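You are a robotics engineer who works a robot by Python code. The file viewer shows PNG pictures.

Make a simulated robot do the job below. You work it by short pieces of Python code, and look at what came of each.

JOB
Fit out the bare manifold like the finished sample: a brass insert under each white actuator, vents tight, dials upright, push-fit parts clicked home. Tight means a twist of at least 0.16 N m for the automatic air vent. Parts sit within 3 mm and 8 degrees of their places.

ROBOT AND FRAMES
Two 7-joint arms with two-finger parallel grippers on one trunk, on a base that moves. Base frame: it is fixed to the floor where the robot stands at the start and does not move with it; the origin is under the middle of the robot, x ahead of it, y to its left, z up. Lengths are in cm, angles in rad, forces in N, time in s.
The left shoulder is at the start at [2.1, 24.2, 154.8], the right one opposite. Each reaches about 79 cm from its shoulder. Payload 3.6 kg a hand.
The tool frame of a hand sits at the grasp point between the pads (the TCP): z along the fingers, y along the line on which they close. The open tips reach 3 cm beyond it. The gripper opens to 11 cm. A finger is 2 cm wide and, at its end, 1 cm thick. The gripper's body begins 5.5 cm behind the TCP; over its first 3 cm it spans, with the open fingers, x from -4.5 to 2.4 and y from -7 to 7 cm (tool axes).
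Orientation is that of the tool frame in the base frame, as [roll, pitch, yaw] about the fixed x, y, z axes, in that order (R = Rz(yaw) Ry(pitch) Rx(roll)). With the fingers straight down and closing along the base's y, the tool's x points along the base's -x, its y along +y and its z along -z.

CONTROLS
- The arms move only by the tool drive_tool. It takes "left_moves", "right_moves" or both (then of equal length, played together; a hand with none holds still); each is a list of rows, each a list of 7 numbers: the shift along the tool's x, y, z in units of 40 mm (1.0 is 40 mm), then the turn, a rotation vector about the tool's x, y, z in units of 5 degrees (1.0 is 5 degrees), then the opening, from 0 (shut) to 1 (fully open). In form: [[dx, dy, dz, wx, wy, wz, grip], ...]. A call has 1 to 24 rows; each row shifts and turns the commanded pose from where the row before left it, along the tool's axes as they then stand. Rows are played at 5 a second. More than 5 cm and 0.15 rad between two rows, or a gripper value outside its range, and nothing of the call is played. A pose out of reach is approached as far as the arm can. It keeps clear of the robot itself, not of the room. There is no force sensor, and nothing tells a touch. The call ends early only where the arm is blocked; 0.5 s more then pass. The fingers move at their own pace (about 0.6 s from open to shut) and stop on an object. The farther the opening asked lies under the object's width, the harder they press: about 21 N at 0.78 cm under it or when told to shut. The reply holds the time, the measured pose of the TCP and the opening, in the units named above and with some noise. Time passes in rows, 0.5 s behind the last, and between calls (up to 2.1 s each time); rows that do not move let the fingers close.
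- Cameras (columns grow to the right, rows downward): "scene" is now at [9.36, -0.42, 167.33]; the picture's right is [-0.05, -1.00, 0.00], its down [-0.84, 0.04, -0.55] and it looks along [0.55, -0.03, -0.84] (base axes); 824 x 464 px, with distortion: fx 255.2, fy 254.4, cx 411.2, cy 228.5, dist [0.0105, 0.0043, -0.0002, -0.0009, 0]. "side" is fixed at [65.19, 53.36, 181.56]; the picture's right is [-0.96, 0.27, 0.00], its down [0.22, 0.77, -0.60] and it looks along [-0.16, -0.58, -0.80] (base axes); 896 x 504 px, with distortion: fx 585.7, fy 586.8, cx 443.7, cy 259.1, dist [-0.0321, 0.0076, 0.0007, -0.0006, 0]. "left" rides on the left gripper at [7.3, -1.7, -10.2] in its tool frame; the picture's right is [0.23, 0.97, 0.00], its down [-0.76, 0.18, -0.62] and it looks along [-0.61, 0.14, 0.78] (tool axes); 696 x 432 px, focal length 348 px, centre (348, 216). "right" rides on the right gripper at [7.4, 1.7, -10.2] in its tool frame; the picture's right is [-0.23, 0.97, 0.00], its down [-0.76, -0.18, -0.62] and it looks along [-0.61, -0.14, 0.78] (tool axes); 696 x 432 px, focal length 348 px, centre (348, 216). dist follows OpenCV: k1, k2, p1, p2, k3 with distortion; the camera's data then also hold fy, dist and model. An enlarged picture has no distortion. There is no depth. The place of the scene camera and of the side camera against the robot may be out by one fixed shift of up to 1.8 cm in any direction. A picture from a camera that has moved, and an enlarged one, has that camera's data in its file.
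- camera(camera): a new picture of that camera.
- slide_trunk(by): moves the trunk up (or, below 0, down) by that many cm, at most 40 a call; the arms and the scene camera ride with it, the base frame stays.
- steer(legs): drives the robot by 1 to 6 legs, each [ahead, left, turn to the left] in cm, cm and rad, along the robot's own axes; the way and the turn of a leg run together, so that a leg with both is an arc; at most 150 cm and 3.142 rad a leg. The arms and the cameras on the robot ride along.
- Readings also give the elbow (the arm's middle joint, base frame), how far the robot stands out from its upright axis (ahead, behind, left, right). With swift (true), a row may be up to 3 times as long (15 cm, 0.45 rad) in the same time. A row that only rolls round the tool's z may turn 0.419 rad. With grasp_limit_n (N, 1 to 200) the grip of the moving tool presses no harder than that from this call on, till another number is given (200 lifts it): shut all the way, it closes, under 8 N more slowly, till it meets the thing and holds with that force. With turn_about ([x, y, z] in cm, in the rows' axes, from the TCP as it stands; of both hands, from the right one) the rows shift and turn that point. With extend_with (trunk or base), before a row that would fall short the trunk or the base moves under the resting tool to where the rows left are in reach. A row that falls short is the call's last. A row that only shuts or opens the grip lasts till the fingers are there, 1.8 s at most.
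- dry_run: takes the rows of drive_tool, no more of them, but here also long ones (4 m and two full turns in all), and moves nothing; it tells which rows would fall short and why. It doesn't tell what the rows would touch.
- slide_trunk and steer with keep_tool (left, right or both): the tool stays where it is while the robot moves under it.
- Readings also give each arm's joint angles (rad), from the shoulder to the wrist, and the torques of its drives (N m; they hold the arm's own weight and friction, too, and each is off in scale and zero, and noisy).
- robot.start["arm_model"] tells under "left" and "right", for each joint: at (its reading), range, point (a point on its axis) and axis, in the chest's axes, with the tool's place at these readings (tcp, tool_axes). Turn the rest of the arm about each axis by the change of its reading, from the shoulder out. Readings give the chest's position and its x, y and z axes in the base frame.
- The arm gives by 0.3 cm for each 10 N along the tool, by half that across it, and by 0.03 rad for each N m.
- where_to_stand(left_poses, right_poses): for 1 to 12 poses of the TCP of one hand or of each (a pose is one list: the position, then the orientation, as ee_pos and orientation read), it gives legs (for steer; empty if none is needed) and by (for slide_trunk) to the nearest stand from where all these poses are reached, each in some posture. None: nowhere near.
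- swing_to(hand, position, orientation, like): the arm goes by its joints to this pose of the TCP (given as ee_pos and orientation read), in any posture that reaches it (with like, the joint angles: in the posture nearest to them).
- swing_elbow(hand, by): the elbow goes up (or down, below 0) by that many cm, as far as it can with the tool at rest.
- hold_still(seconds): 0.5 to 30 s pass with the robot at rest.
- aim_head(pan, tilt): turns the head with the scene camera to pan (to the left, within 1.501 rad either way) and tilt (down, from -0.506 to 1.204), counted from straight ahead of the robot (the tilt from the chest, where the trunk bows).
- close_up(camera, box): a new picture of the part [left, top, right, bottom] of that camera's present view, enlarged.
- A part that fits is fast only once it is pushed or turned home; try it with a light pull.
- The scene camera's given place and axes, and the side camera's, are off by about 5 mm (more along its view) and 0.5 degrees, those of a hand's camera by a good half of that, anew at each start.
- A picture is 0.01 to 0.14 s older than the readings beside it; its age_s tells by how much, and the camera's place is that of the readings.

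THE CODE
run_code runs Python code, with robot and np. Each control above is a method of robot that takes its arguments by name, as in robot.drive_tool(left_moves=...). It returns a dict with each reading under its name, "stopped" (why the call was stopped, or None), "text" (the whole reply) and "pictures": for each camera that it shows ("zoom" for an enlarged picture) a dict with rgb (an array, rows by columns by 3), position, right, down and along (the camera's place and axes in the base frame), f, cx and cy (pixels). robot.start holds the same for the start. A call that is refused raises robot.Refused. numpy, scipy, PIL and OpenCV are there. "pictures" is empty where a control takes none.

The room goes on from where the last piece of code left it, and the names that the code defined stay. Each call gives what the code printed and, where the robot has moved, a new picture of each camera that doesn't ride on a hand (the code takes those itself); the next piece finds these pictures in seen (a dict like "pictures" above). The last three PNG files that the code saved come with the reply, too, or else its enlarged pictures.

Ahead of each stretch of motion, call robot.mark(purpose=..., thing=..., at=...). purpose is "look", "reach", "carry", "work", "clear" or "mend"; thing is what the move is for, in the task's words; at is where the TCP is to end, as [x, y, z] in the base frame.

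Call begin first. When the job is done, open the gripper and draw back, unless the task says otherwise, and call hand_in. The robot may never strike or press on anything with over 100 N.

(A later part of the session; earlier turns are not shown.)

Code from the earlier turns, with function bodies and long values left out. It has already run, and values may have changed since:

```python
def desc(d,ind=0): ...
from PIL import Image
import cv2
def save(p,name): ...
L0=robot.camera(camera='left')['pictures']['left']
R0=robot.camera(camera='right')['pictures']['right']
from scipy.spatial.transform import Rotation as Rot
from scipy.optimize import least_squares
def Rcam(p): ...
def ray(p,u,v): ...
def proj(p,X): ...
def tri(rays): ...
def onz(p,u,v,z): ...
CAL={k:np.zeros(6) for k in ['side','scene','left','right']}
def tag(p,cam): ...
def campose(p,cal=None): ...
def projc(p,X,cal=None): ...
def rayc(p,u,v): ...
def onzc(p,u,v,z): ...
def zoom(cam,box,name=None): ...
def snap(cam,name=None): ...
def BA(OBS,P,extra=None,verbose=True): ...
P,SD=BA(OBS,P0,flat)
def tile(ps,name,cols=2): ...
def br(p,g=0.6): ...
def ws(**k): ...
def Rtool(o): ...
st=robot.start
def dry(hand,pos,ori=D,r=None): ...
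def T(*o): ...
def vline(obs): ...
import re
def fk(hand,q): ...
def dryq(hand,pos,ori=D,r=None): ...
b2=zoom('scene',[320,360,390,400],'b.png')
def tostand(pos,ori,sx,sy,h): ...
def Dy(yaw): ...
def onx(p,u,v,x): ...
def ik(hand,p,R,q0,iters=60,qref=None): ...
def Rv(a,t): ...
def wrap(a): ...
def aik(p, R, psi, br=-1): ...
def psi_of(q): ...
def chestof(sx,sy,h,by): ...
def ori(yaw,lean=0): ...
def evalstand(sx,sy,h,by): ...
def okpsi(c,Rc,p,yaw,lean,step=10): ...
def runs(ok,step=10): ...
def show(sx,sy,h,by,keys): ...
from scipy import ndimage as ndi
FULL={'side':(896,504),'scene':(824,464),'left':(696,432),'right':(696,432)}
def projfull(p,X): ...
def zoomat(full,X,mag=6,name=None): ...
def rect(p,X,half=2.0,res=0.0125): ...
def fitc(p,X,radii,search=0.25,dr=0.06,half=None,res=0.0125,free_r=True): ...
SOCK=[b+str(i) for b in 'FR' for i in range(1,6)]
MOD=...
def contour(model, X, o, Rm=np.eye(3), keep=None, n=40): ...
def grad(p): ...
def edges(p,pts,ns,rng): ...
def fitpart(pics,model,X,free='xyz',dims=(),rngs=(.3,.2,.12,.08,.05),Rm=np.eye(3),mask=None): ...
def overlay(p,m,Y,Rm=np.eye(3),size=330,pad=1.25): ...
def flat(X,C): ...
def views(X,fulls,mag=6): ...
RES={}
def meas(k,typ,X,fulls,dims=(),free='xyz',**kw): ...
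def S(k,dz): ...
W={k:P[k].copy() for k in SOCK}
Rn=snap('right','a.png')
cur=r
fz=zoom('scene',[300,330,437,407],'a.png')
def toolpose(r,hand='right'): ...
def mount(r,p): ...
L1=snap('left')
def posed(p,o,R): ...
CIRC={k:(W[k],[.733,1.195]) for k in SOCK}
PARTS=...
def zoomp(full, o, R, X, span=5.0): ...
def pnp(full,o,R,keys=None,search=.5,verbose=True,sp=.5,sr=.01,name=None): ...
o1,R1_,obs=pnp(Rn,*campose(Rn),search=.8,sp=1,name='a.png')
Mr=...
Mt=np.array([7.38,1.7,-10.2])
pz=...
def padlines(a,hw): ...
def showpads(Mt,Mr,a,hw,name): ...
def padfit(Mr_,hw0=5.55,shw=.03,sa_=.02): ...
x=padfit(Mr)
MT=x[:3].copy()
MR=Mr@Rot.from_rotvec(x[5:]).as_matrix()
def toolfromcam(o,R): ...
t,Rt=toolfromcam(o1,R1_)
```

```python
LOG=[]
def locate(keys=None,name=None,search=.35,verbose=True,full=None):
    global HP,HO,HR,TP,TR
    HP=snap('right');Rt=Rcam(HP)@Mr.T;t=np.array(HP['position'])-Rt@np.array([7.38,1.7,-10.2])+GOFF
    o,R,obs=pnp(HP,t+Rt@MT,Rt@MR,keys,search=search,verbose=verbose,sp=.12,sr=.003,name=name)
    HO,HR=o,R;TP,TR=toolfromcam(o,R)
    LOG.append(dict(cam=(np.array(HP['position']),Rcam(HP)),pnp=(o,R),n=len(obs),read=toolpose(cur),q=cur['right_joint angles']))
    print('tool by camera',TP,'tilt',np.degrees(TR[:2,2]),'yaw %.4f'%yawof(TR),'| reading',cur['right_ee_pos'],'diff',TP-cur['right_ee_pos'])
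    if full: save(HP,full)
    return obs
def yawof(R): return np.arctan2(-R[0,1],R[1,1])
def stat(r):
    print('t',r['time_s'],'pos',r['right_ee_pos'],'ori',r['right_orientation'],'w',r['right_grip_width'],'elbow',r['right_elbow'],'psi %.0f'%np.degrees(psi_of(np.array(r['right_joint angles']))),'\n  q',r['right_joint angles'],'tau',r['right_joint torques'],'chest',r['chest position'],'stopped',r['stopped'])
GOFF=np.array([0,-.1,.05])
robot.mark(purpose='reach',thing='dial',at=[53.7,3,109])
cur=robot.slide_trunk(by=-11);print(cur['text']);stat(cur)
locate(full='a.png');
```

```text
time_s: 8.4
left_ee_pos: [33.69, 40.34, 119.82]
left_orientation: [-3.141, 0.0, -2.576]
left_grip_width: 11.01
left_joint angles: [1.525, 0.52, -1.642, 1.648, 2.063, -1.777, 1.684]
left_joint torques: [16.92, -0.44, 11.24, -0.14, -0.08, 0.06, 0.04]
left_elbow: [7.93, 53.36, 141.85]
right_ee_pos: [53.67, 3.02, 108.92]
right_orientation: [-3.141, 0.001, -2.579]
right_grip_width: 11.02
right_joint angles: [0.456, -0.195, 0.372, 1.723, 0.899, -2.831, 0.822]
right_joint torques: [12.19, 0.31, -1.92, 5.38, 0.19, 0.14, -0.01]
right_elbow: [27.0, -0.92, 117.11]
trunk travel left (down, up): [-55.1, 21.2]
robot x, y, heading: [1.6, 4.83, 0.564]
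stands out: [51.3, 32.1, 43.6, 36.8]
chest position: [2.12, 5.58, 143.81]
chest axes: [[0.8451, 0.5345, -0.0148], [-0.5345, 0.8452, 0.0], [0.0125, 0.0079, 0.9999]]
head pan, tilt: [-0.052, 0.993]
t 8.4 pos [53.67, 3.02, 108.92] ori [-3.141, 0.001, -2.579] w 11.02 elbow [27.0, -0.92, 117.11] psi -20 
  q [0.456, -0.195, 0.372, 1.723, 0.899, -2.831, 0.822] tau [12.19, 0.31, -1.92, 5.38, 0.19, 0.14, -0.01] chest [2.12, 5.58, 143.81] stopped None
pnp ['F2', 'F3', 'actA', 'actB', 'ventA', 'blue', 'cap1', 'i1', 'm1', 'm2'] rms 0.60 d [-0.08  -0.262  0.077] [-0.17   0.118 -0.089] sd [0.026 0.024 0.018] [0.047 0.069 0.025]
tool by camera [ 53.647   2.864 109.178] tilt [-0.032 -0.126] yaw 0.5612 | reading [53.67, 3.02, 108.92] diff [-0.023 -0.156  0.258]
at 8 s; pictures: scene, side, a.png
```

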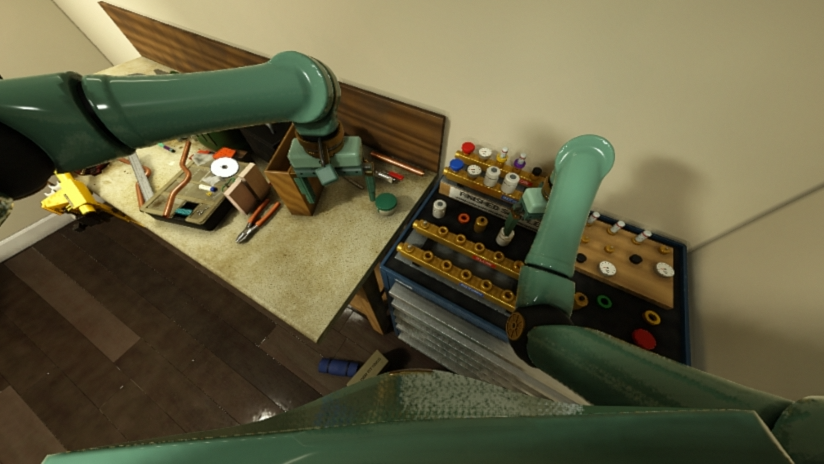

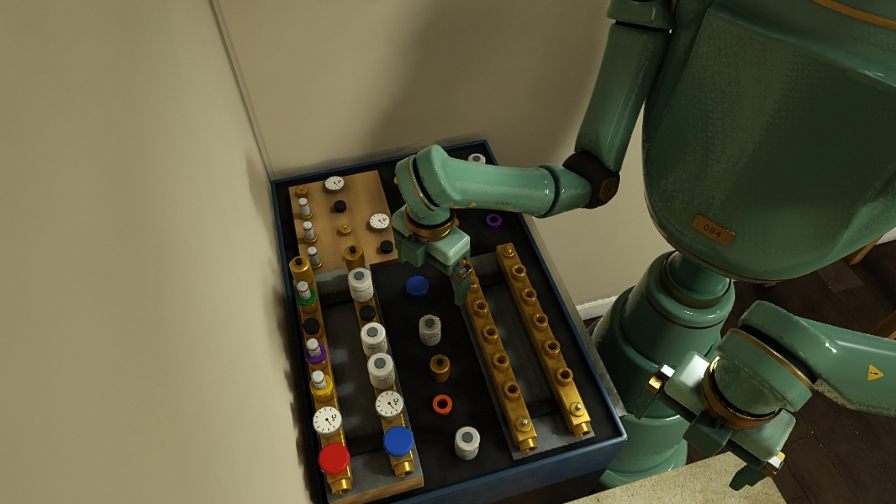

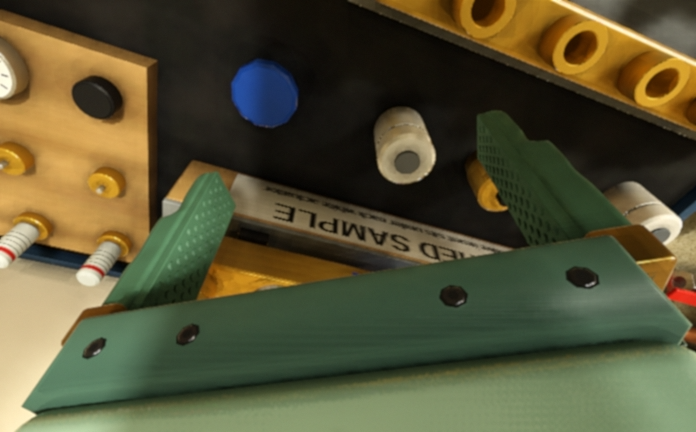

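```python
GOFF=np.array([-.02,-.17,.19])
CP,CR=TP.copy(),ori(yawof(TR));CR=TR.copy();CG=1.0   # commanded pose (map frame) and grip
def fillet(pts,rad):
    pts=[np.array(p,float) for p in pts];pts=[p for i,p in enumerate(pts) if i==0 or np.linalg.norm(p-pts[i-1])>1e-6]
    out=[pts[0]]
    for i in range(1,len(pts)-1):
        a,b,c=pts[i-1],pts[i],pts[i+1];ra,rb=rad[i-1] if np.ndim(rad[i-1]) else (rad[i-1],rad[i-1])
        la,lb=np.linalg.norm(b-a),np.linalg.norm(c-b);ra=min(ra,la*(1 if i==1 else .5));rb=min(rb,lb*(1 if i==len(pts)-2 else .5))
        p0=b+(a-b)/la*ra;p2=b+(c-b)/lb*rb
        for t in np.linspace(0,1,30): out.append((1-t)**2*p0+2*t*(1-t)*b+t*t*p2)
    out.append(pts[-1]);out=np.array(out);s=np.r_[0,np.cumsum(np.linalg.norm(np.diff(out,axis=0),axis=1))]
    return out,s
def smooth(t): t=np.clip(t,0,1);return t*t*(3-2*t)
def plan(pts,R1=None,g1=None,rad=None,vmax=4.2,acc=1.3,turn=(.1,.9),gspan=(.2,.7),start=None,v0=.0,v1=.0):
    p0,R0,g0=start or (CP,CR,CG);R1=R0 if R1 is None else R1;g1=g0 if g1 is None else g1
    rad=rad or [3]*len(pts);C,s=fillet([p0]+list(pts),rad);L=s[-1];rv=Rot.from_matrix(R0.T@R1).as_rotvec();ang=np.linalg.norm(rv)
    ss=np.linspace(0,L,600);X=np.c_[[np.interp(ss,s,C[:,k]) for k in range(3)]].T;ds=ss[1]
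    fr=lambda u:.6*np.clip((u-turn[0])/(turn[1]-turn[0]),0,1)+.4*smooth((u-turn[0])/(turn[1]-turn[0]))
    d1_=np.gradient(X,ds,axis=0);kap=np.linalg.norm(np.gradient(d1_,ds,axis=0),axis=1)
    v=np.minimum(vmax,np.sqrt(1.6*acc/np.maximum(ndi.uniform_filter1d(kap,9),1e-6)));v=np.minimum(v,.135/np.maximum(np.gradient(fr(ss/L)*ang,ds),1e-9))
    v[0]=max(v0,.05);v[-1]=max(v1,.05)
    for i in range(1,600): v[i]=min(v[i],np.sqrt(v[i-1]**2+2*acc*ds))
    for i in range(598,-1,-1): v[i]=min(v[i],np.sqrt(v[i+1]**2+2*acc*ds))
    tt=np.r_[0,np.cumsum(2*ds/(v[1:]+v[:-1]))];n=max(1,int(np.ceil(tt[-1])));out=[]
    for k in range(1,n+1):
        u=np.interp(tt[-1]*k/n,tt,ss);out.append((np.array([np.interp(u,s,C[:,j]) for j in range(3)]),R0@Rot.from_rotvec(rv*fr(u/L)).as_matrix(),g0+(g1-g0)*float(smooth((u/L-gspan[0])/(gspan[1]-gspan[0])))))
    return out
def torows(poses,start=None):
    p,R=start or (CP,CR);rows=[]
    for q,S_,g in poses:
        rows.append([float(a) for a in np.r_[R.T@(q-p)/4,np.degrees(Rot.from_matrix(R.T@S_).as_rotvec())/5,np.clip(g,0,1)]]);p,R=q,S_
    return rows
def dryp(poses):
    k=max(1,int(np.ceil(len(poses)/24)));ps=poses[k-1::k] if k>1 else poses
    if ps[-1] is not poses[-1]: ps=ps[:23]+[poses[-1]]
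    t=robot.dry_run(right_moves=torows(ps))['text'];print('dry',len(poses),t);return t
def run(poses,quiet=False,**kw):
    global CP,CR,CG,cur
    n=len(poses);parts=[poses] if n<=24 else [poses[:n//2],poses[n//2:]]
    for ps in parts:
        cur=robot.drive_tool(right_moves=torows(ps),**kw);CP,CR,CG=ps[-1][0].copy(),ps[-1][1].copy(),ps[-1][2]
        if not quiet: stat(cur)
        extra=[l for l in cur['text'].split('\n') if not re.match(r'(time_s|left_|right_|trunk tr|robot x|stands out|chest|head pan)',l)]
        if extra: print('  !!',extra)
        if cur['stopped']: raise RuntimeError(cur['stopped'])
    return cur
def G(w): return w/11.0
up=lambda z:np.array([0,0,z],float)
hov=W['dial1']+up(3.15+2.2)
p1=plan([[55.5,-6,109.2],hov+up(2.5),hov],ori(0),G(4.9),rad=[4,3]);print(len(p1));dryp(p1)
for q,_,g in p1: print(q,round(g,2))
p2=plan([hov+up(5),W['R1']+up(7.5),W['R1']+up(5)],start=p1[-1]);dryp(p1+p2)
```

```text
9
dry 9 every row is in reach
[ 53.787   2.196 109.18 ] 1.0
[ 54.186   0.289 109.184] 1.0
[ 54.845  -2.856 109.181] 0.98
[ 55.7    -6.676 108.783] 0.77
[ 56.552 -10.145 107.891] 0.52
[ 57.475 -13.781 106.742] 0.45
[ 58.163 -16.491 105.447] 0.45
[ 58.387 -17.373 103.769] 0.45
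[ 58.401 -17.43  103.09 ] 0.45
dry 25 right hand would fall short: row 8, 9, 10, 11, 12, 13 (row 8: the arm would meet the robot's body; short by 4.5 cm and 0.0 rad; another posture of the arm reaches the last pose; with extend_with the robot looks for a place from which the rows are in reach)
at 8 s; pictures: scene, side
```

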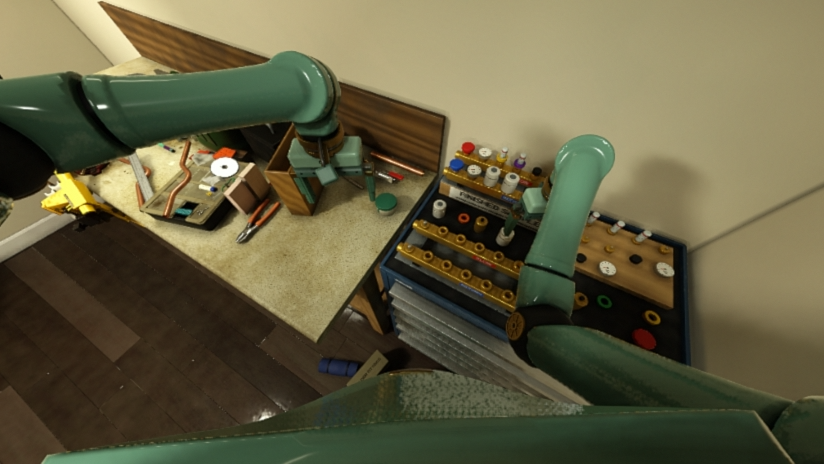

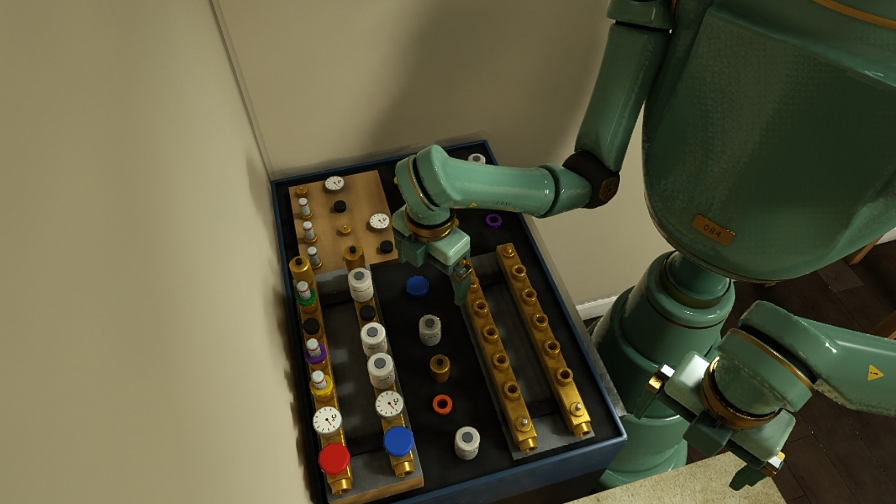

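```python
D1=snap('side')
def knobang(full,X,z=None):
    z=z or zoomat(full,X);res=.0125;im=rect(z,X,2.5,res).astype(np.float32);c0=(im.shape[0]-1)/2
    th=np.radians(np.arange(0,360,1.));rr=np.arange(1.8,2.25,.005)
    xs=(c0-np.sin(th)[:,None]*rr/res).astype(np.float32);ys=(c0-np.cos(th)[:,None]*rr/res).astype(np.float32)
    pr=cv2.remap(ndi.gaussian_filter(im,(1.2,1.2,0)),xs,ys,cv2.INTER_LINEAR);g=np.linalg.norm(np.gradient(pr,axis=1),axis=2);re_=rr[g.argmax(1)]
    o=campose(z)[0];az=np.arctan2(o[1]-X[1],o[0]-X[0]);m=np.cos(th-az)<-.15
    A=np.c_[np.ones(360),np.cos(th),np.sin(th),np.cos(2*th),np.sin(2*th),np.cos(12*th),np.sin(12*th)][m]
    c=least_squares(lambda c:A@c-re_[m],np.r_[2,np.zeros(6)],loss='cauchy',f_scale=.015).x
    return np.degrees(np.arctan2(c[6],c[5]))/12,np.hypot(c[5],c[6]),im.astype(np.uint8)
ims=[]
for k,X in [('blue',W['blue']+up(2.15)),('red',W['red']+up(2.15)),('Sblue',RES['Sblue']['X']+up(2.15)),('Sred',RES['Sblue']['X']+[8.4,0,2.15])]:
    a,amp,im=knobang(D1,X);print(k,'vertex at %.1f deg'%a,amp);ims.append(im)
tile(ims,'a.png',4)
def chest(r=None):
    r=r or cur;return np.array(r['chest position'])+GOFF,np.array(r['chest axes']).T
def qfor(p,R,psi):
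    c,Rc=chest();s=aik(Rc.T@(np.array(p)-c),Rc.T@R,np.radians(psi));return (s[0],s[1],c+Rc@s[2]) if s else None
def fkw(q):
    c,Rc=chest();t,R,pts,_=fk('right',q);return c+Rc@t,Rc@R,c+Rc@pts[3]
def simswing(q1,q0=None,n=9):
    q0=np.array(cur['right_joint angles']) if q0 is None else q0
    for u in np.linspace(0,1,n):
        t,R,e=fkw(q0+(q1-q0)*u);print('%.2f'%u,t,'tilt %.0f'%np.degrees(np.arccos(-R[2,2])),'yaw %.2f'%yawof(R),'elbow',e)
for ps in (45,70):
    s=qfor(W['blue']+up(10),ori(.8),ps);print(s);simswing(s[0])
```

```text
blue vertex at -5.2 deg 0.025794709527312023
red vertex at 1.3 deg 0.09970569537615352
Sblue vertex at -0.1 deg 0.026460999099417706
Sred vertex at 0.3 deg 0.027381034530647594
(array([ 0.364,  0.642, -0.329,  1.675,  1.525, -2.247,  0.904]), np.float64(0.6157617928115791), array([ 35.821, -23.068, 120.931]))
code31:24: RuntimeWarning: invalid value encountered in arccos
  t,R,e=fkw(q0+(q1-q0)*u);print('%.2f'%u,t,'tilt %.0f'%np.degrees(np.arccos(-R[2,2])),'yaw %.2f'%yawof(R),'elbow',e)
0.00 [ 53.672   2.792 109.288] tilt nan yaw 0.56 elbow [ 27.187  -1.398 117.301]
0.12 [ 55.459   2.821 109.994] tilt 4 yaw 0.59 elbow [ 28.712  -3.988 116.855]
0.25 [ 56.711   2.861 110.434] tilt 7 yaw 0.63 elbow [ 30.121  -6.665 116.664]
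0.38 [ 57.454   2.824 110.535] tilt 8 yaw 0.67 elbow [ 31.405  -9.403 116.731]
0.50 [ 57.727   2.609 110.26 ] tilt 9 yaw 0.71 elbow [ 32.561 -12.175 117.059]
0.62 [ 57.581   2.111 109.616] tilt 8 yaw 0.74 elbow [ 33.584 -14.955 117.645]
0.75 [ 57.069   1.237 108.651] tilt 6 yaw 0.78 elbow [ 34.471 -17.715 118.49 ]
0.88 [ 56.244  -0.089 107.448] tilt 4 yaw 0.80 elbow [ 35.218 -20.429 119.588]
1.00 [ 55.158  -1.909 106.116] tilt nan yaw 0.80 elbow [ 35.824 -23.07  120.933]
(array([ 0.596,  0.906, -0.801,  1.675,  1.612, -1.86 ,  0.905]), np.float64(0.8384910465193105), array([ 40.23 , -26.597, 127.655]))
0.00 [ 53.672   2.792 109.288] tilt nan yaw 0.56 elbow [ 27.187  -1.398 117.301]
0.12 [ 56.742   4.37  111.802] tilt 8 yaw 0.61 elbow [ 29.882  -4.269 117.301]
0.25 [ 58.553   5.883 113.59 ] tilt 13 yaw 0.68 elbow [ 32.352  -7.286 117.715]
0.38 [ 59.31    7.024 114.371] tilt 16 yaw 0.74 elbow [ 34.553 -10.416 118.523]
0.50 [ 59.269   7.466 114.062] tilt 16 yaw 0.81 elbow [ 36.445 -13.629 119.703]
0.62 [ 58.677   6.922 112.777] tilt 14 yaw 0.85 elbow [ 37.993 -16.893 121.232]
0.75 [ 57.728   5.198 110.784] tilt 11 yaw 0.87 elbow [ 39.16  -20.17  123.087]
0.88 [ 56.541   2.23  108.44 ] tilt 6 yaw 0.86 elbow [ 39.916 -23.422 125.239]
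1.00 [ 55.158  -1.911 106.117] tilt nan yaw 0.80 elbow [ 40.231 -26.604 127.659]
at 8 s; pictures: a.png
```

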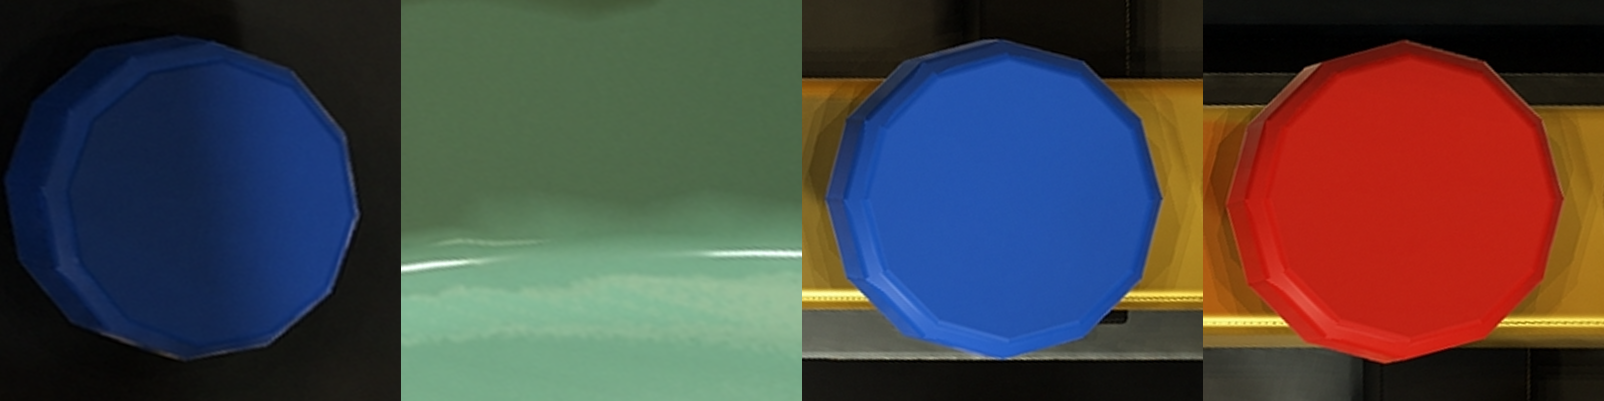

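```python
for X in (W['blue']+up(4.3),W['dial1']+up(3.2),W['dial2']+up(3.2),W['actB']+up(5),W['ventA']+up(5)):
    print(X,[(ps,None if qfor(X,ori(0),ps) is None else round(qfor(X,ori(0),ps)[1],2)) for ps in (-30,-20,-10,0,10,20,30,50,70,90,110,130)])
def P_(p,yaw,g=.5,lean=0): return (np.array(p,float),ori(yaw,lean),g)
for X in (W['blue']+up(4.3),W['dial1']+up(3.2),W['dial2']+up(3.2)):
  for nz in (0,14):
    ps=[P_(X+up(3),.17),P_(X,.17)]+[P_(X,.17)]*nz
    A=X+up(4);B=W['R0']+up(6)
    ps+=[P_(A+(B-A)*u,.17+.6*u) for u in np.linspace(0,1,8)]
    print(X,nz,robot.dry_run(right_moves=torows(ps))['text'][:200])
```

```text
[ 55.14   -1.918 100.4  ] [(-30, np.float64(0.16)), (-20, np.float64(0.26)), (-10, np.float64(0.37)), (0, np.float64(0.48)), (10, np.float64(0.57)), (20, np.float64(0.62)), (30, np.float64(0.7)), (50, np.float64(0.91)), (70, np.float64(0.98)), (90, np.float64(0.98)), (110, np.float64(0.64)), (130, np.float64(0.15))]
[ 58.401 -17.43  100.94 ] [(-30, np.float64(0.38)), (-20, np.float64(0.44)), (-10, np.float64(0.52)), (0, np.float64(0.56)), (10, np.float64(0.58)), (20, np.float64(0.63)), (30, np.float64(0.71)), (50, np.float64(0.91)), (70, np.float64(1.04)), (90, np.float64(1.04)), (110, np.float64(1.0)), (130, np.float64(0.17))]
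[ 64.879 -29.412 100.94 ] [(-30, np.float64(0.77)), (-20, np.float64(0.8)), (-10, np.float64(0.85)), (0, np.float64(0.88)), (10, np.float64(0.89)), (20, np.float64(0.91)), (30, np.float64(0.91)), (50, np.float64(0.91)), (70, np.float64(0.91)), (90, np.float64(0.91)), (110, np.float64(0.87)), (130, np.float64(0.52))]
[ 55.013  26.914 101.1  ] [(-30, None), (-20, None), (-10, None), (0, None), (10, None), (20, None), (30, None), (50, None), (70, None), (90, None), (110, None), (130, None)]
[ 55.617  14.5   101.1  ] [(-30, np.float64(0.1)), (-20, np.float64(0.19)), (-10, np.float64(0.27)), (0, np.float64(0.36)), (10, np.float64(0.45)), (20, np.float64(0.54)), (30, np.float64(0.62)), (50, np.float64(0.76)), (70, np.float64(0.85)), (90, np.float64(0.88)), (110, np.float64(0.58)), (130, np.float64(0.21))]
[ 55.14   -1.918 100.4  ] 0 every row is in reach
[ 55.14   -1.918 100.4  ] 14 every row is in reach
[ 58.401 -17.43  100.94 ] 0 right hand would fall short: row 7 (row 7: the arm would meet the robot's body; short by 6.9 cm and 0.07 rad; another posture of the arm reaches the last pose; with extend_with the robot looks for a p
[ 58.401 -17.43  100.94 ] 14 every row is in reach
[ 64.879 -29.412 100.94 ] 0 every row is in reach
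[ 64.879 -29.412 100.94 ] 14 every row is in reach
at 8 s; pictures: scene, side
```

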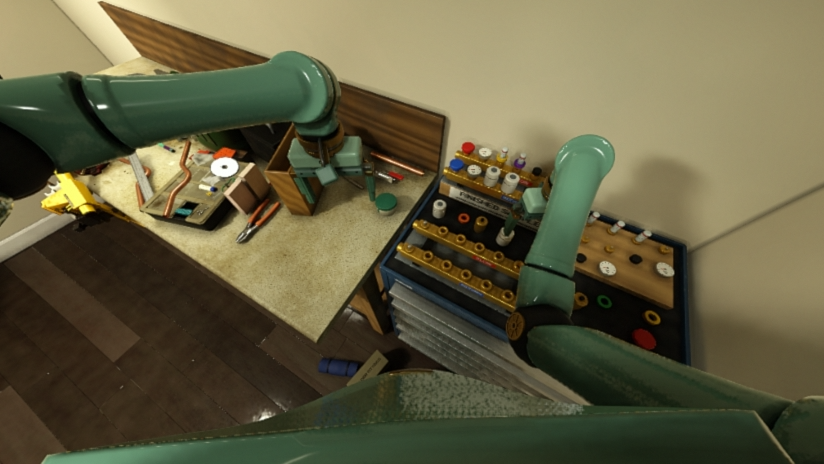

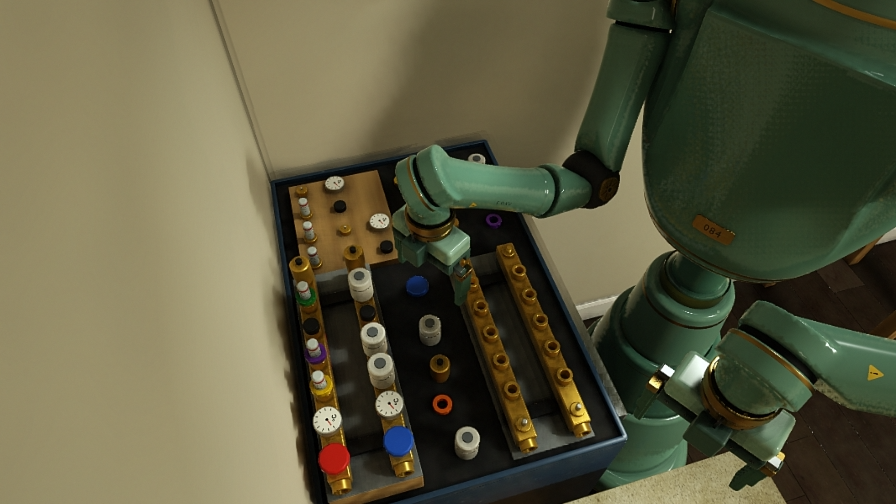

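```python
hov=W['blue']+up(6.4)
robot.mark(purpose='reach',thing='blue knob',at=list(W['blue']+up(4.0)))
ps=plan([hov+up(3.5),hov],ori(np.radians(39.8)),G(5.2),rad=[3],gspan=(0,.5),turn=(.3,1),acc=.9)
for q,R,g in ps: print(q,round(yawof(R),2),round(g*11,1))
run(ps);locate(full='a.png');
```

```text
[ 53.751   2.533 108.958] 0.56 10.9
[ 54.038   1.612 108.346] 0.56 9.4
[ 54.507   0.111 107.326] 0.57 6.0
[ 54.93   -1.244 105.778] 0.62 5.2
[ 55.115  -1.836 104.049] 0.67 5.2
[ 55.14   -1.918 102.911] 0.69 5.2
[ 55.14   -1.918 102.5  ] 0.69 5.2
t 10.4 pos [55.24, -1.98, 102.16] ori [3.136, -0.002, -2.445] w 5.2 elbow [28.31, -10.72, 114.82] psi 0 
  q [0.304, 0.086, 0.251, 1.595, 0.953, -2.44, 0.546] tau [10.66, 2.47, 0.81, 6.46, 0.22, 0.02, 0.01] chest [2.14, 5.59, 143.8] stopped None
  !! ["right joints allow a turn about the tool's z of: [1.571, -3.84]"]
pnp ['F5', 'blue', 'cap1', 'i1', 'm1'] rms 0.81 d [-0.034  0.004 -0.089] [-0.086 -0.126 -0.097] sd [0.026 0.044 0.024] [0.147 0.094 0.05 ]
tool by camera [ 55.14   -2.182 102.468] tilt [-0.008  0.125] yaw 0.6923 | reading [55.24, -1.98, 102.16] diff [-0.1   -0.202  0.308]
at 10 s; pictures: scene, side, a.png
```

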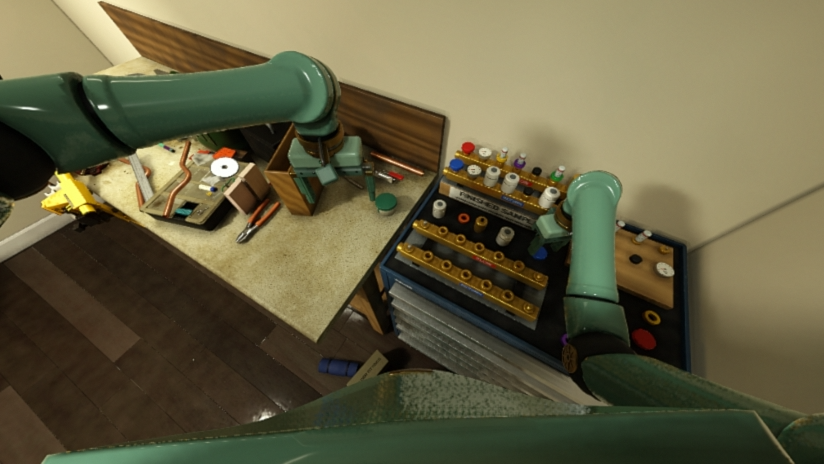

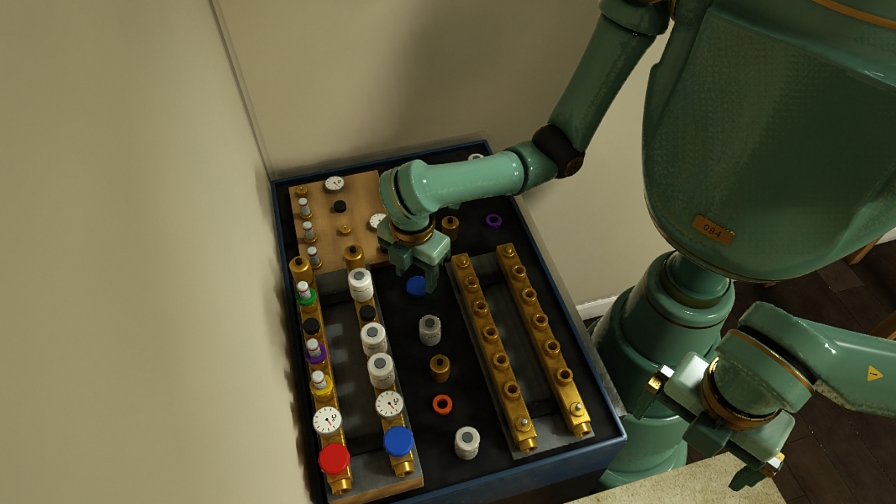

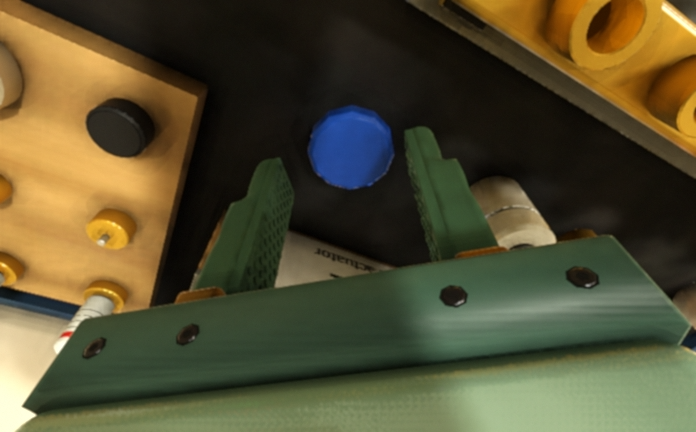

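```python
locate(name='a.png');print(HP['position'],LOG[-2]['cam'][0])
```

```text
pnp ['F5', 'blue', 'cap1', 'i1', 'm1'] rms 0.79 d [-0.036  0.006 -0.091] [-0.088 -0.129 -0.101] sd [0.026 0.044 0.024] [0.147 0.093 0.05 ]
tool by camera [ 55.14   -2.181 102.466] tilt [-0.006  0.123] yaw 0.6922 | reading [55.24, -1.98, 102.16] diff [-0.1   -0.201  0.306]
[ 48.43  -5.44 112.56] [ 48.43  -5.44 112.56]
at 10 s; pictures: a.png
```

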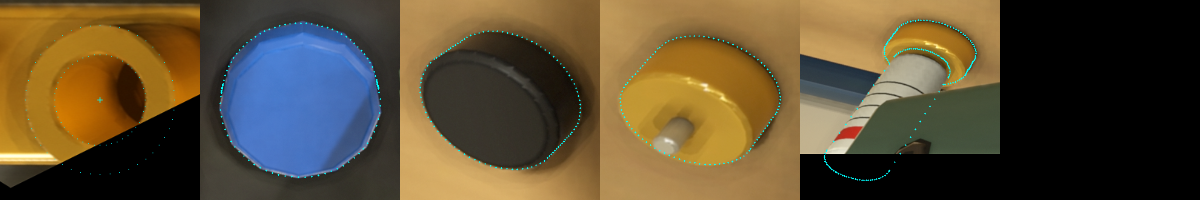

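```python
tgt=W['blue']+up(4.0)
ps=plan([CP+(tgt-TP)],acc=.9);print(len(ps))
run(ps);locate(full='a.png');print(TP-tgt,CP-TP)
```

```text
4
t 11.7 pos [55.44, -1.5, 99.84] ori [3.136, -0.002, -2.445] w 5.2 elbow [28.48, -11.34, 114.68] psi 4 
  q [0.293, 0.122, 0.195, 1.517, 0.902, -2.288, 0.496] tau [11.07, 3.57, 0.76, 6.05, 0.12, 0.14, -0.03] chest [2.13, 5.6, 143.8] stopped None
  !! ["right joints allow a turn about the tool's z of: [1.745, -3.84]"]
pnp ['actA', 'blue', 'cap1', 'i1'] rms 0.76 d [-0.016 -0.069 -0.016] [-0.084 -0.204 -0.097] sd [0.036 0.043 0.037] [0.116 0.161 0.086]
tool by camera [ 55.325  -1.667 100.112] tilt [0.044 0.202] yaw 0.6930 | reading [55.44, -1.5, 99.84] diff [-0.115 -0.167  0.272]
[0.185 0.251 0.012] [-0.185  0.012  0.022]
at 12 s; pictures: scene, side, a.png
```

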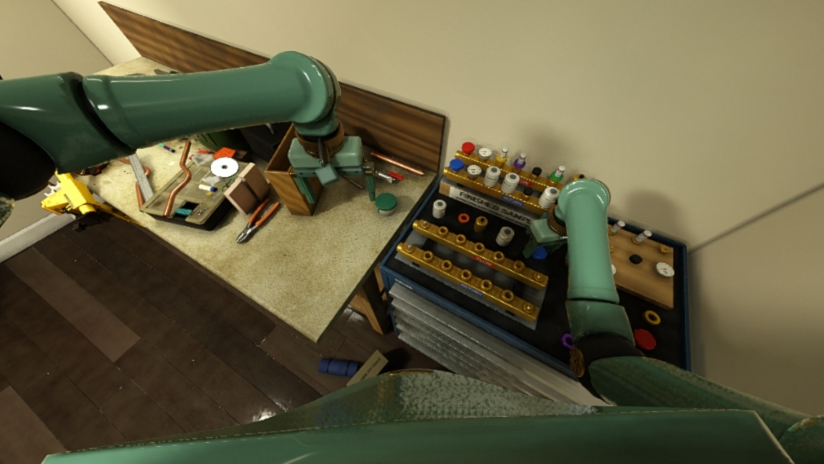

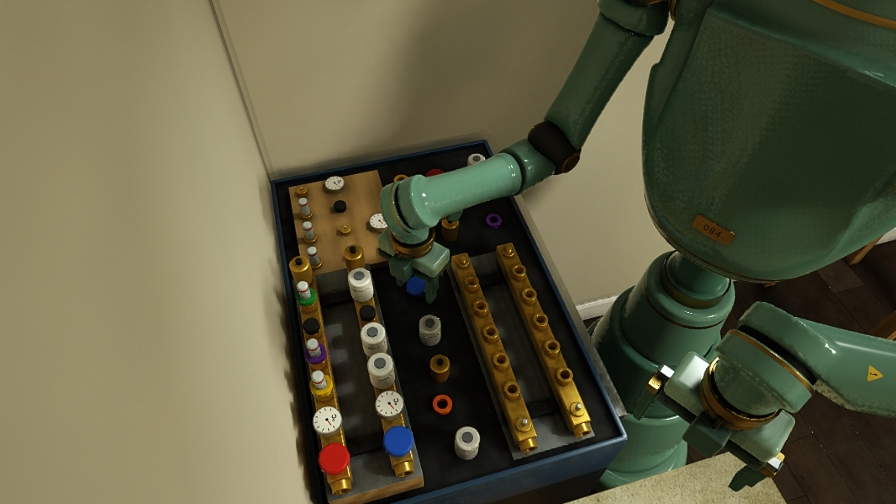

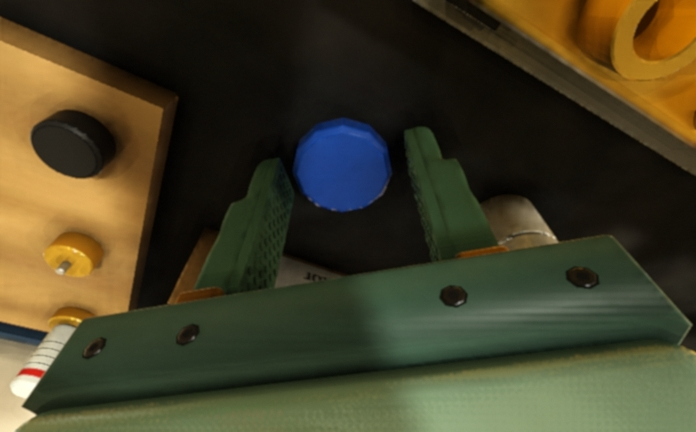

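```python
c1=CP+(tgt-TP)
run([((CP+c1)/2,CR,CG),(c1,CR,G(4.7)),(c1,CR,0.0),(c1,CR,0.0)])
Xb=PARTS.pop('blue')
locate(full='a.png');print(TP-tgt,CP-TP)
def inhand(typ,Xt,free='xyz',name=None,Rm=None,rngs=(.25,.15,.08,.05),span=5.5,dims=()):
    # pose of the held part in the tool frame; z of the part points along the tool's -z
    m=MOD[typ] if isinstance(typ,str) else typ
    F=np.diag([-1.,1,-1])   # frame F: tool frame turned upright
    z=zoomp(HP,F@MT,F@MR,np.array(Xt)+up((m[0][1]+m[-1][2])/2),span);q=posed(z,F@MT,F@MR);w=cur['right_grip_width']/2
    def mask(p,pts):
        o=F@MT;d=o-pts;ok=np.ones(len(pts))
        for t in np.linspace(0,.9,60):
            s=pts+d*t;ok[(np.abs(s[:,0])<1.12)&(np.abs(s[:,1])>w-.03)&(np.abs(s[:,1])<w+1.6)&(s[:,2]>-3.08)]=0;ok[(s[:,2]>5.4)&(s[:,0]>-2.5)]=0
        return ok
    f=fitpart([q],m,Xt,free,dims,rngs=rngs,Rm=np.eye(3) if Rm is None else Rm,mask=mask)
    if name: Image.fromarray(overlay(q,f['model'],f['X'],np.eye(3) if Rm is None else Rm,size=600,pad=1.5)).save(name)
    print('in hand (upright tool frame)',f['X'],f['inl'],np.round(f['model'],3).tolist() if dims else '');return f['X']
FU=np.diag([-1.,1,-1])
exp=FU@TR.T@(W['blue']-TP);print('expected',exp);inhand('knob',exp,'xy','b.png')
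```

```text
t 12.7 pos [54.98, -1.6, 99.78] ori [3.136, -0.002, -2.445] w 3.87 elbow [28.36, -11.82, 114.6] psi 4 
  q [0.281, 0.12, 0.199, 1.532, 0.906, -2.295, 0.497] tau [11.56, 3.69, 1.16, 6.05, 0.2, 0.03, -0.02] chest [2.14, 5.59, 143.8] stopped None
  !! ["right joints allow a turn about the tool's z of: [1.745, -3.84]"]
pnp ['actA', 'cap1', 'i1'] rms 0.88 d [-0.169 -0.008  0.045] [-0.103 -0.195 -0.104] sd [0.039 0.057 0.038] [0.131 0.162 0.107]
tool by camera [ 55.004  -1.864 100.055] tilt [-0.061  0.106] yaw 0.6928 | reading [54.98, -1.6, 99.78] diff [ 0.024 -0.264  0.275]
[-0.136  0.054 -0.045] [-0.049 -0.042  0.067]
expected [ 0.068 -0.136 -3.955]
in hand (upright tool frame) [ 0.027 -0.002 -3.955] [0.56]
at 13 s; pictures: scene, side, a.png, b.png
```

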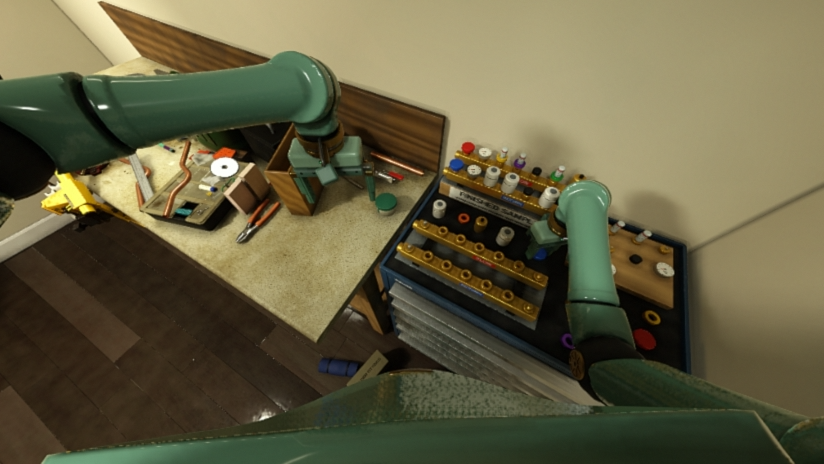

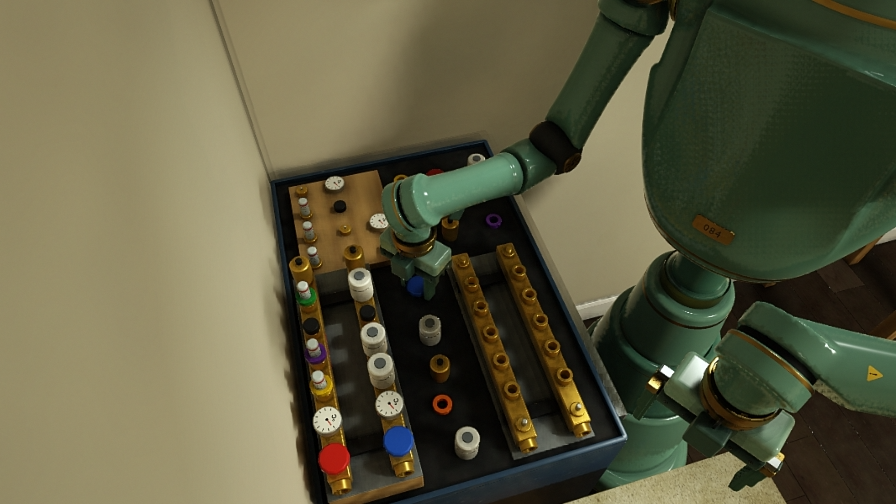

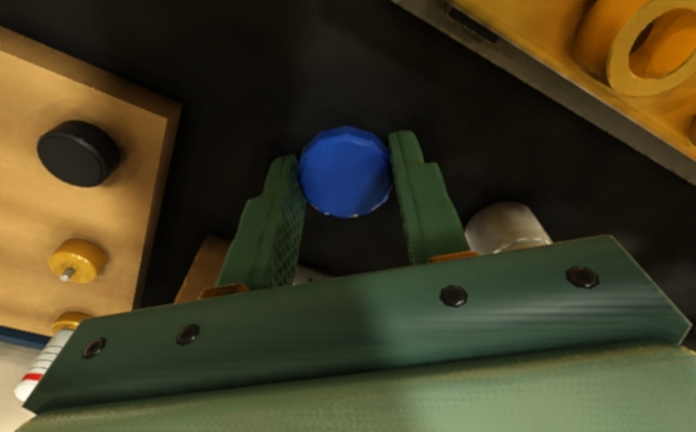

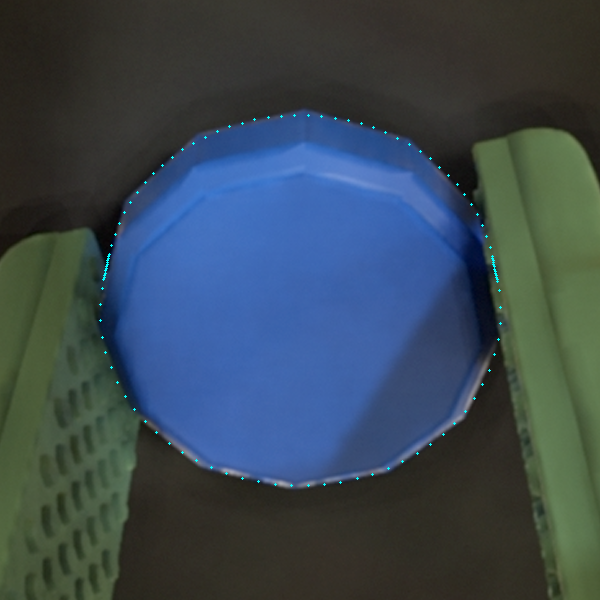

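```python
H=np.array([.027,0,-3.955])
def tcpfor(X,R,H_=None):
    H_=H if H_ is None else H_
    return np.array(X)-R@FU@H_
Rp=ori(np.radians(45));hov=tcpfor(W['R0']+up(1.2+.5),Rp)
ps=plan([[CP[0],CP[1],107.6],[hov[0],hov[1],108],hov],Rp,0.0,rad=[(4,5),(5,1.6)]);print(len(ps))
for q,R,g in ps: print(q)
Rl=Rtool(cur['left_orientation']);dl=Rl.T@np.array([-6,7,3.]);u=smooth(np.arange(len(ps)+1)/9)
lrows=[[float(a) for a in np.r_[dl*(u[i+1]-u[i])/4,0,0,0,1]] for i in range(len(ps))]
print(robot.dry_run(right_moves=torows(ps),left_moves=lrows)['text'])
```

```text
14
[ 54.955  -1.905 100.755]
[ 54.955  -1.905 102.556]
[ 54.82   -1.67  105.246]
[ 54.012  -0.259 107.032]
[ 52.434   2.497 107.66 ]
[ 50.459   5.947 107.708]
[ 48.48    9.404 107.755]
[ 46.501  12.86  107.802]
[ 44.522  16.316 107.85 ]
[ 42.543  19.773 107.897]
[ 40.603  23.161 107.942]
[ 39.134  25.727 107.716]
[ 38.345  27.105 106.948]
[ 38.254  27.263 106.355]
every row is in reach
at 13 s; pictures: scene, side
```

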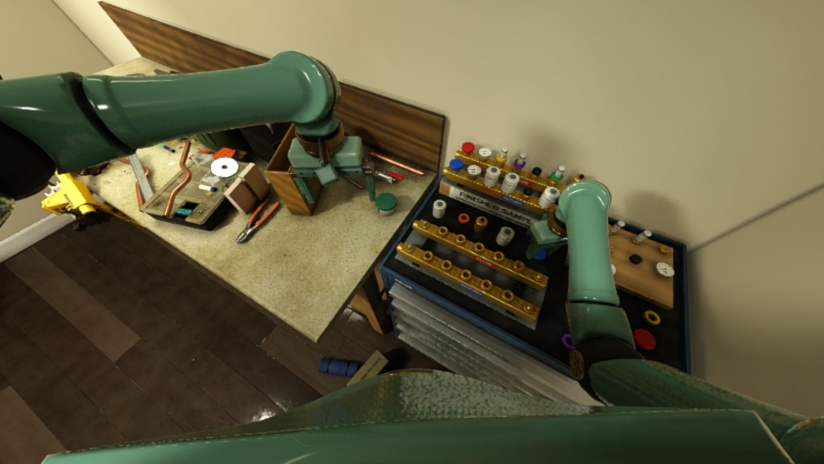

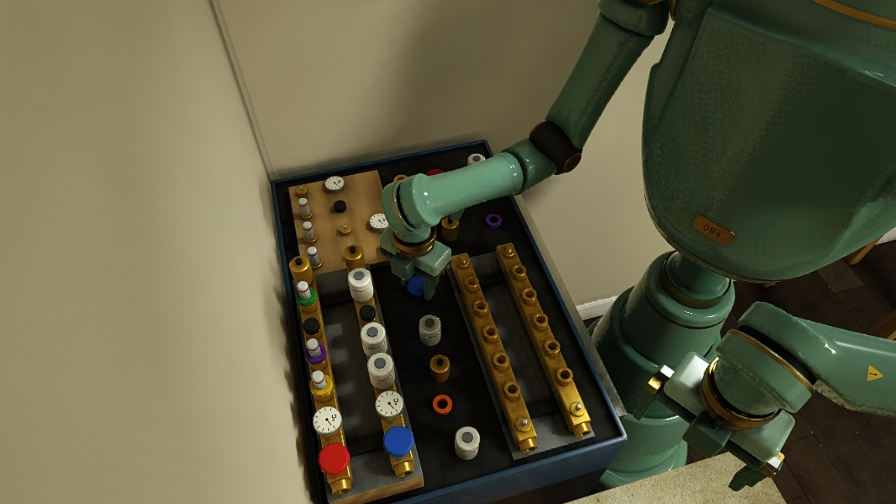

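```python
robot.mark(purpose='carry',thing='blue knob',at=list(tcpfor(W['R0'],Rp)))
PARTS['F0']=(W['F0'],'spin');PARTS['R0']=(W['R0'],'spin')
run(ps,left_moves=lrows);locate(full='a.png',name='c.png');print('err',TP-CP)
Hn=inhand('knob',H,'xy','b.png');print('knob at',TP+TR@FU@Hn-W['R0'])
```

```text
t 17.0 pos [38.31, 27.52, 106.07] ori [3.135, 0.004, -2.358] w 3.87 elbow [35.44, -1.21, 122.14] psi 41 
  q [0.771, 0.063, -1.002, 1.374, 1.424, -2.178, 1.515] tau [13.88, -3.34, 4.88, 5.15, 0.18, 0.12, -0.01] chest [2.13, 5.71, 143.88] stopped None
  !! ["left joints allow a turn about the tool's z of: [5.061, -1.745]", "right joints allow a turn about the tool's z of: [1.571, -4.538]"]
pnp ['F1', 'F2', 'R1', 'R2', 'orange', 'ventA'] rms 0.32 d [-0.028 -0.037  0.146] [-0.136  0.204 -0.045] sd [0.014 0.025 0.028] [0.096 0.053 0.037]
tool by camera [ 38.328  27.422 106.366] tilt [-0.095  0.3  ] yaw 0.7821 | reading [38.31, 27.52, 106.07] diff [ 0.018 -0.098  0.296]
err [0.074 0.159 0.011]
in hand (upright tool frame) [ 0.055  0.037 -3.955] [0.46] 
knob at [0.061 0.226 1.711]
at 17 s; pictures: scene, side, c.png, a.png, b.png
```

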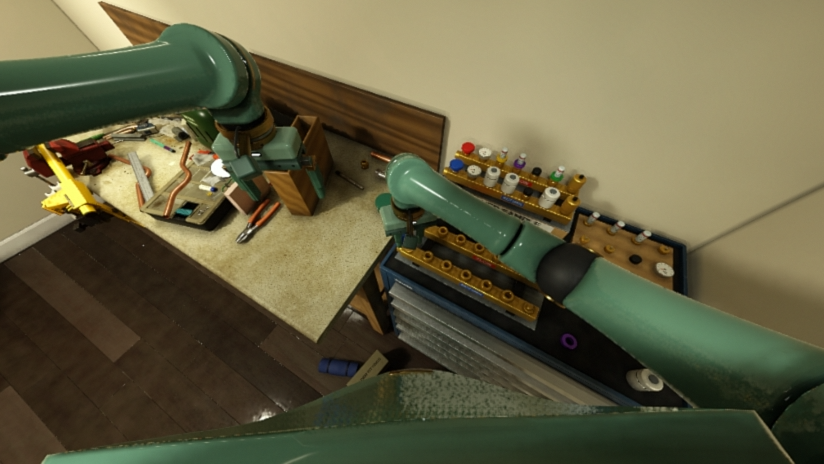

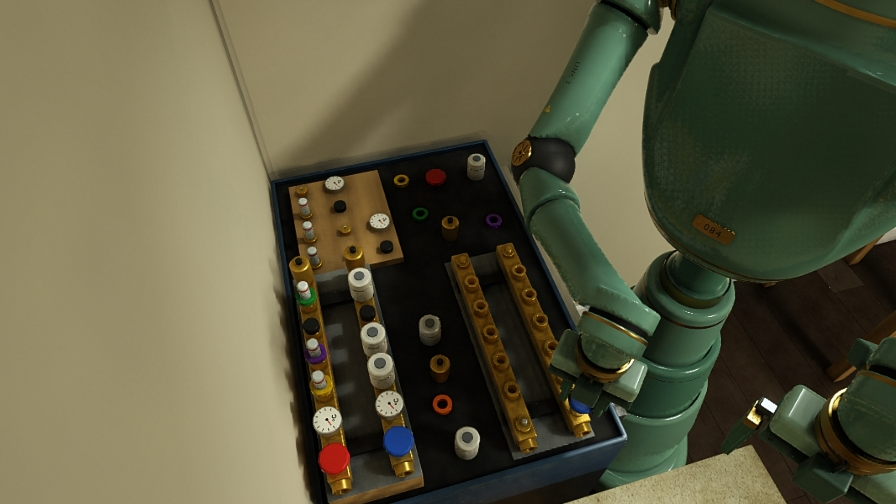

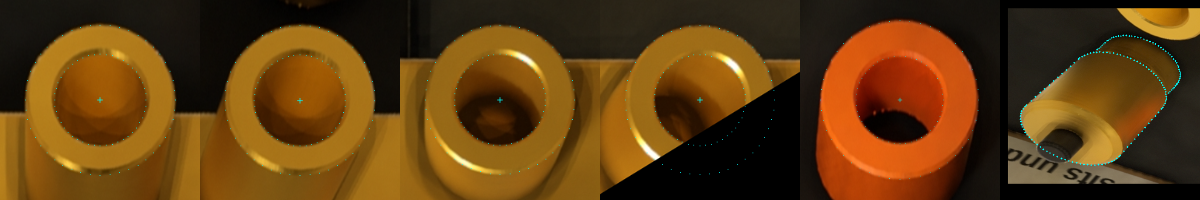

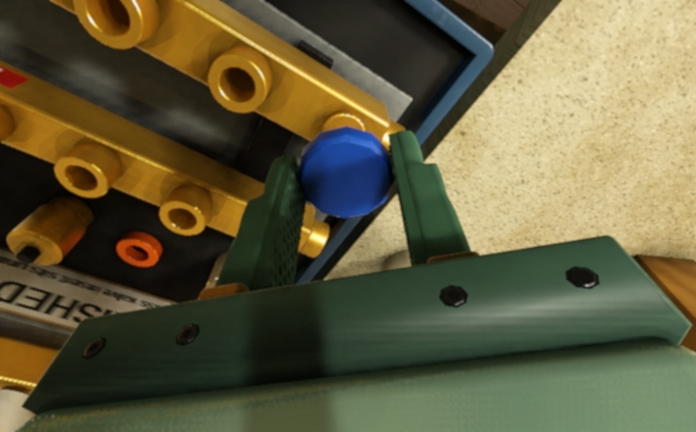

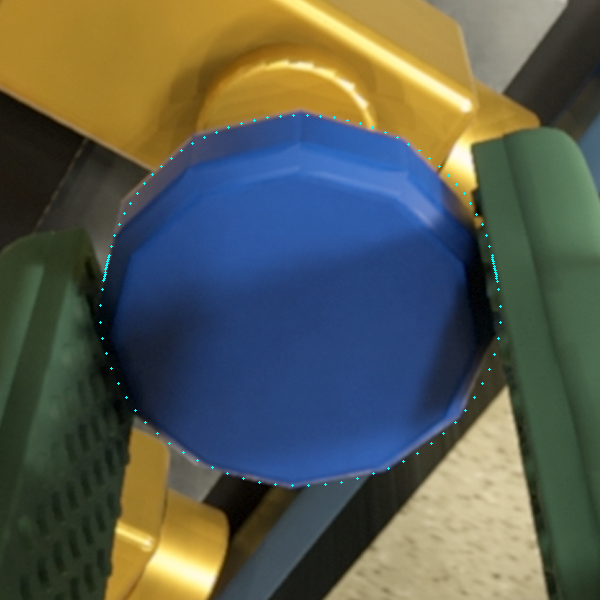

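```python
def off(X): return TP+TR@FU@H-np.array(X)
def slide(d,n,g=None,**kw):
    g=CG if g is None else g;u=smooth(np.arange(1,n+1)/n)*.5+.5*np.arange(1,n+1)/n
    return [(CP+np.array(d,float)*a,CR,g) for a in u]
e=off(W['R0']);print(e)
q_prev=np.array(cur['right_joint angles'])
run(slide([-e[0]*.8,-e[1]*.8,-.3],3));locate();print('err',TP-CP,'off',off(W['R0']),'dq',np.array(cur['right_joint angles'])-q_prev)
```

```text
[0.068 0.18  1.711]
t 17.8 pos [38.31, 27.25, 105.74] ori [3.135, 0.004, -2.358] w 3.87 elbow [35.36, -1.54, 122.01] psi 41 
  q [0.761, 0.072, -1.004, 1.384, 1.417, -2.171, 1.511] tau [13.84, -3.15, 4.78, 5.21, 0.17, 0.14, -0.02] chest [2.12, 5.74, 143.88] stopped None
  !! ["right joints allow a turn about the tool's z of: [1.571, -4.538]"]
pnp ['F1', 'F2', 'R1', 'R2', 'orange', 'ventA', 'F0'] rms 0.89 d [ 0.053 -0.035  0.016] [-0.02   0.072  0.064] sd [0.013 0.023 0.027] [0.087 0.051 0.035]
tool by camera [ 38.252  27.102 105.973] tilt [-0.081  0.232] yaw 0.7821 | reading [38.31, 27.25, 105.74] diff [-0.058 -0.148  0.233]
err [ 0.051 -0.017 -0.082] off [-0.008 -0.145  1.318] dq [-0.01   0.009 -0.002  0.01  -0.007  0.007 -0.004]
at 18 s; pictures: scene, side, 417_zoom.png, 418_zoom.png, 419_zoom.png
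```

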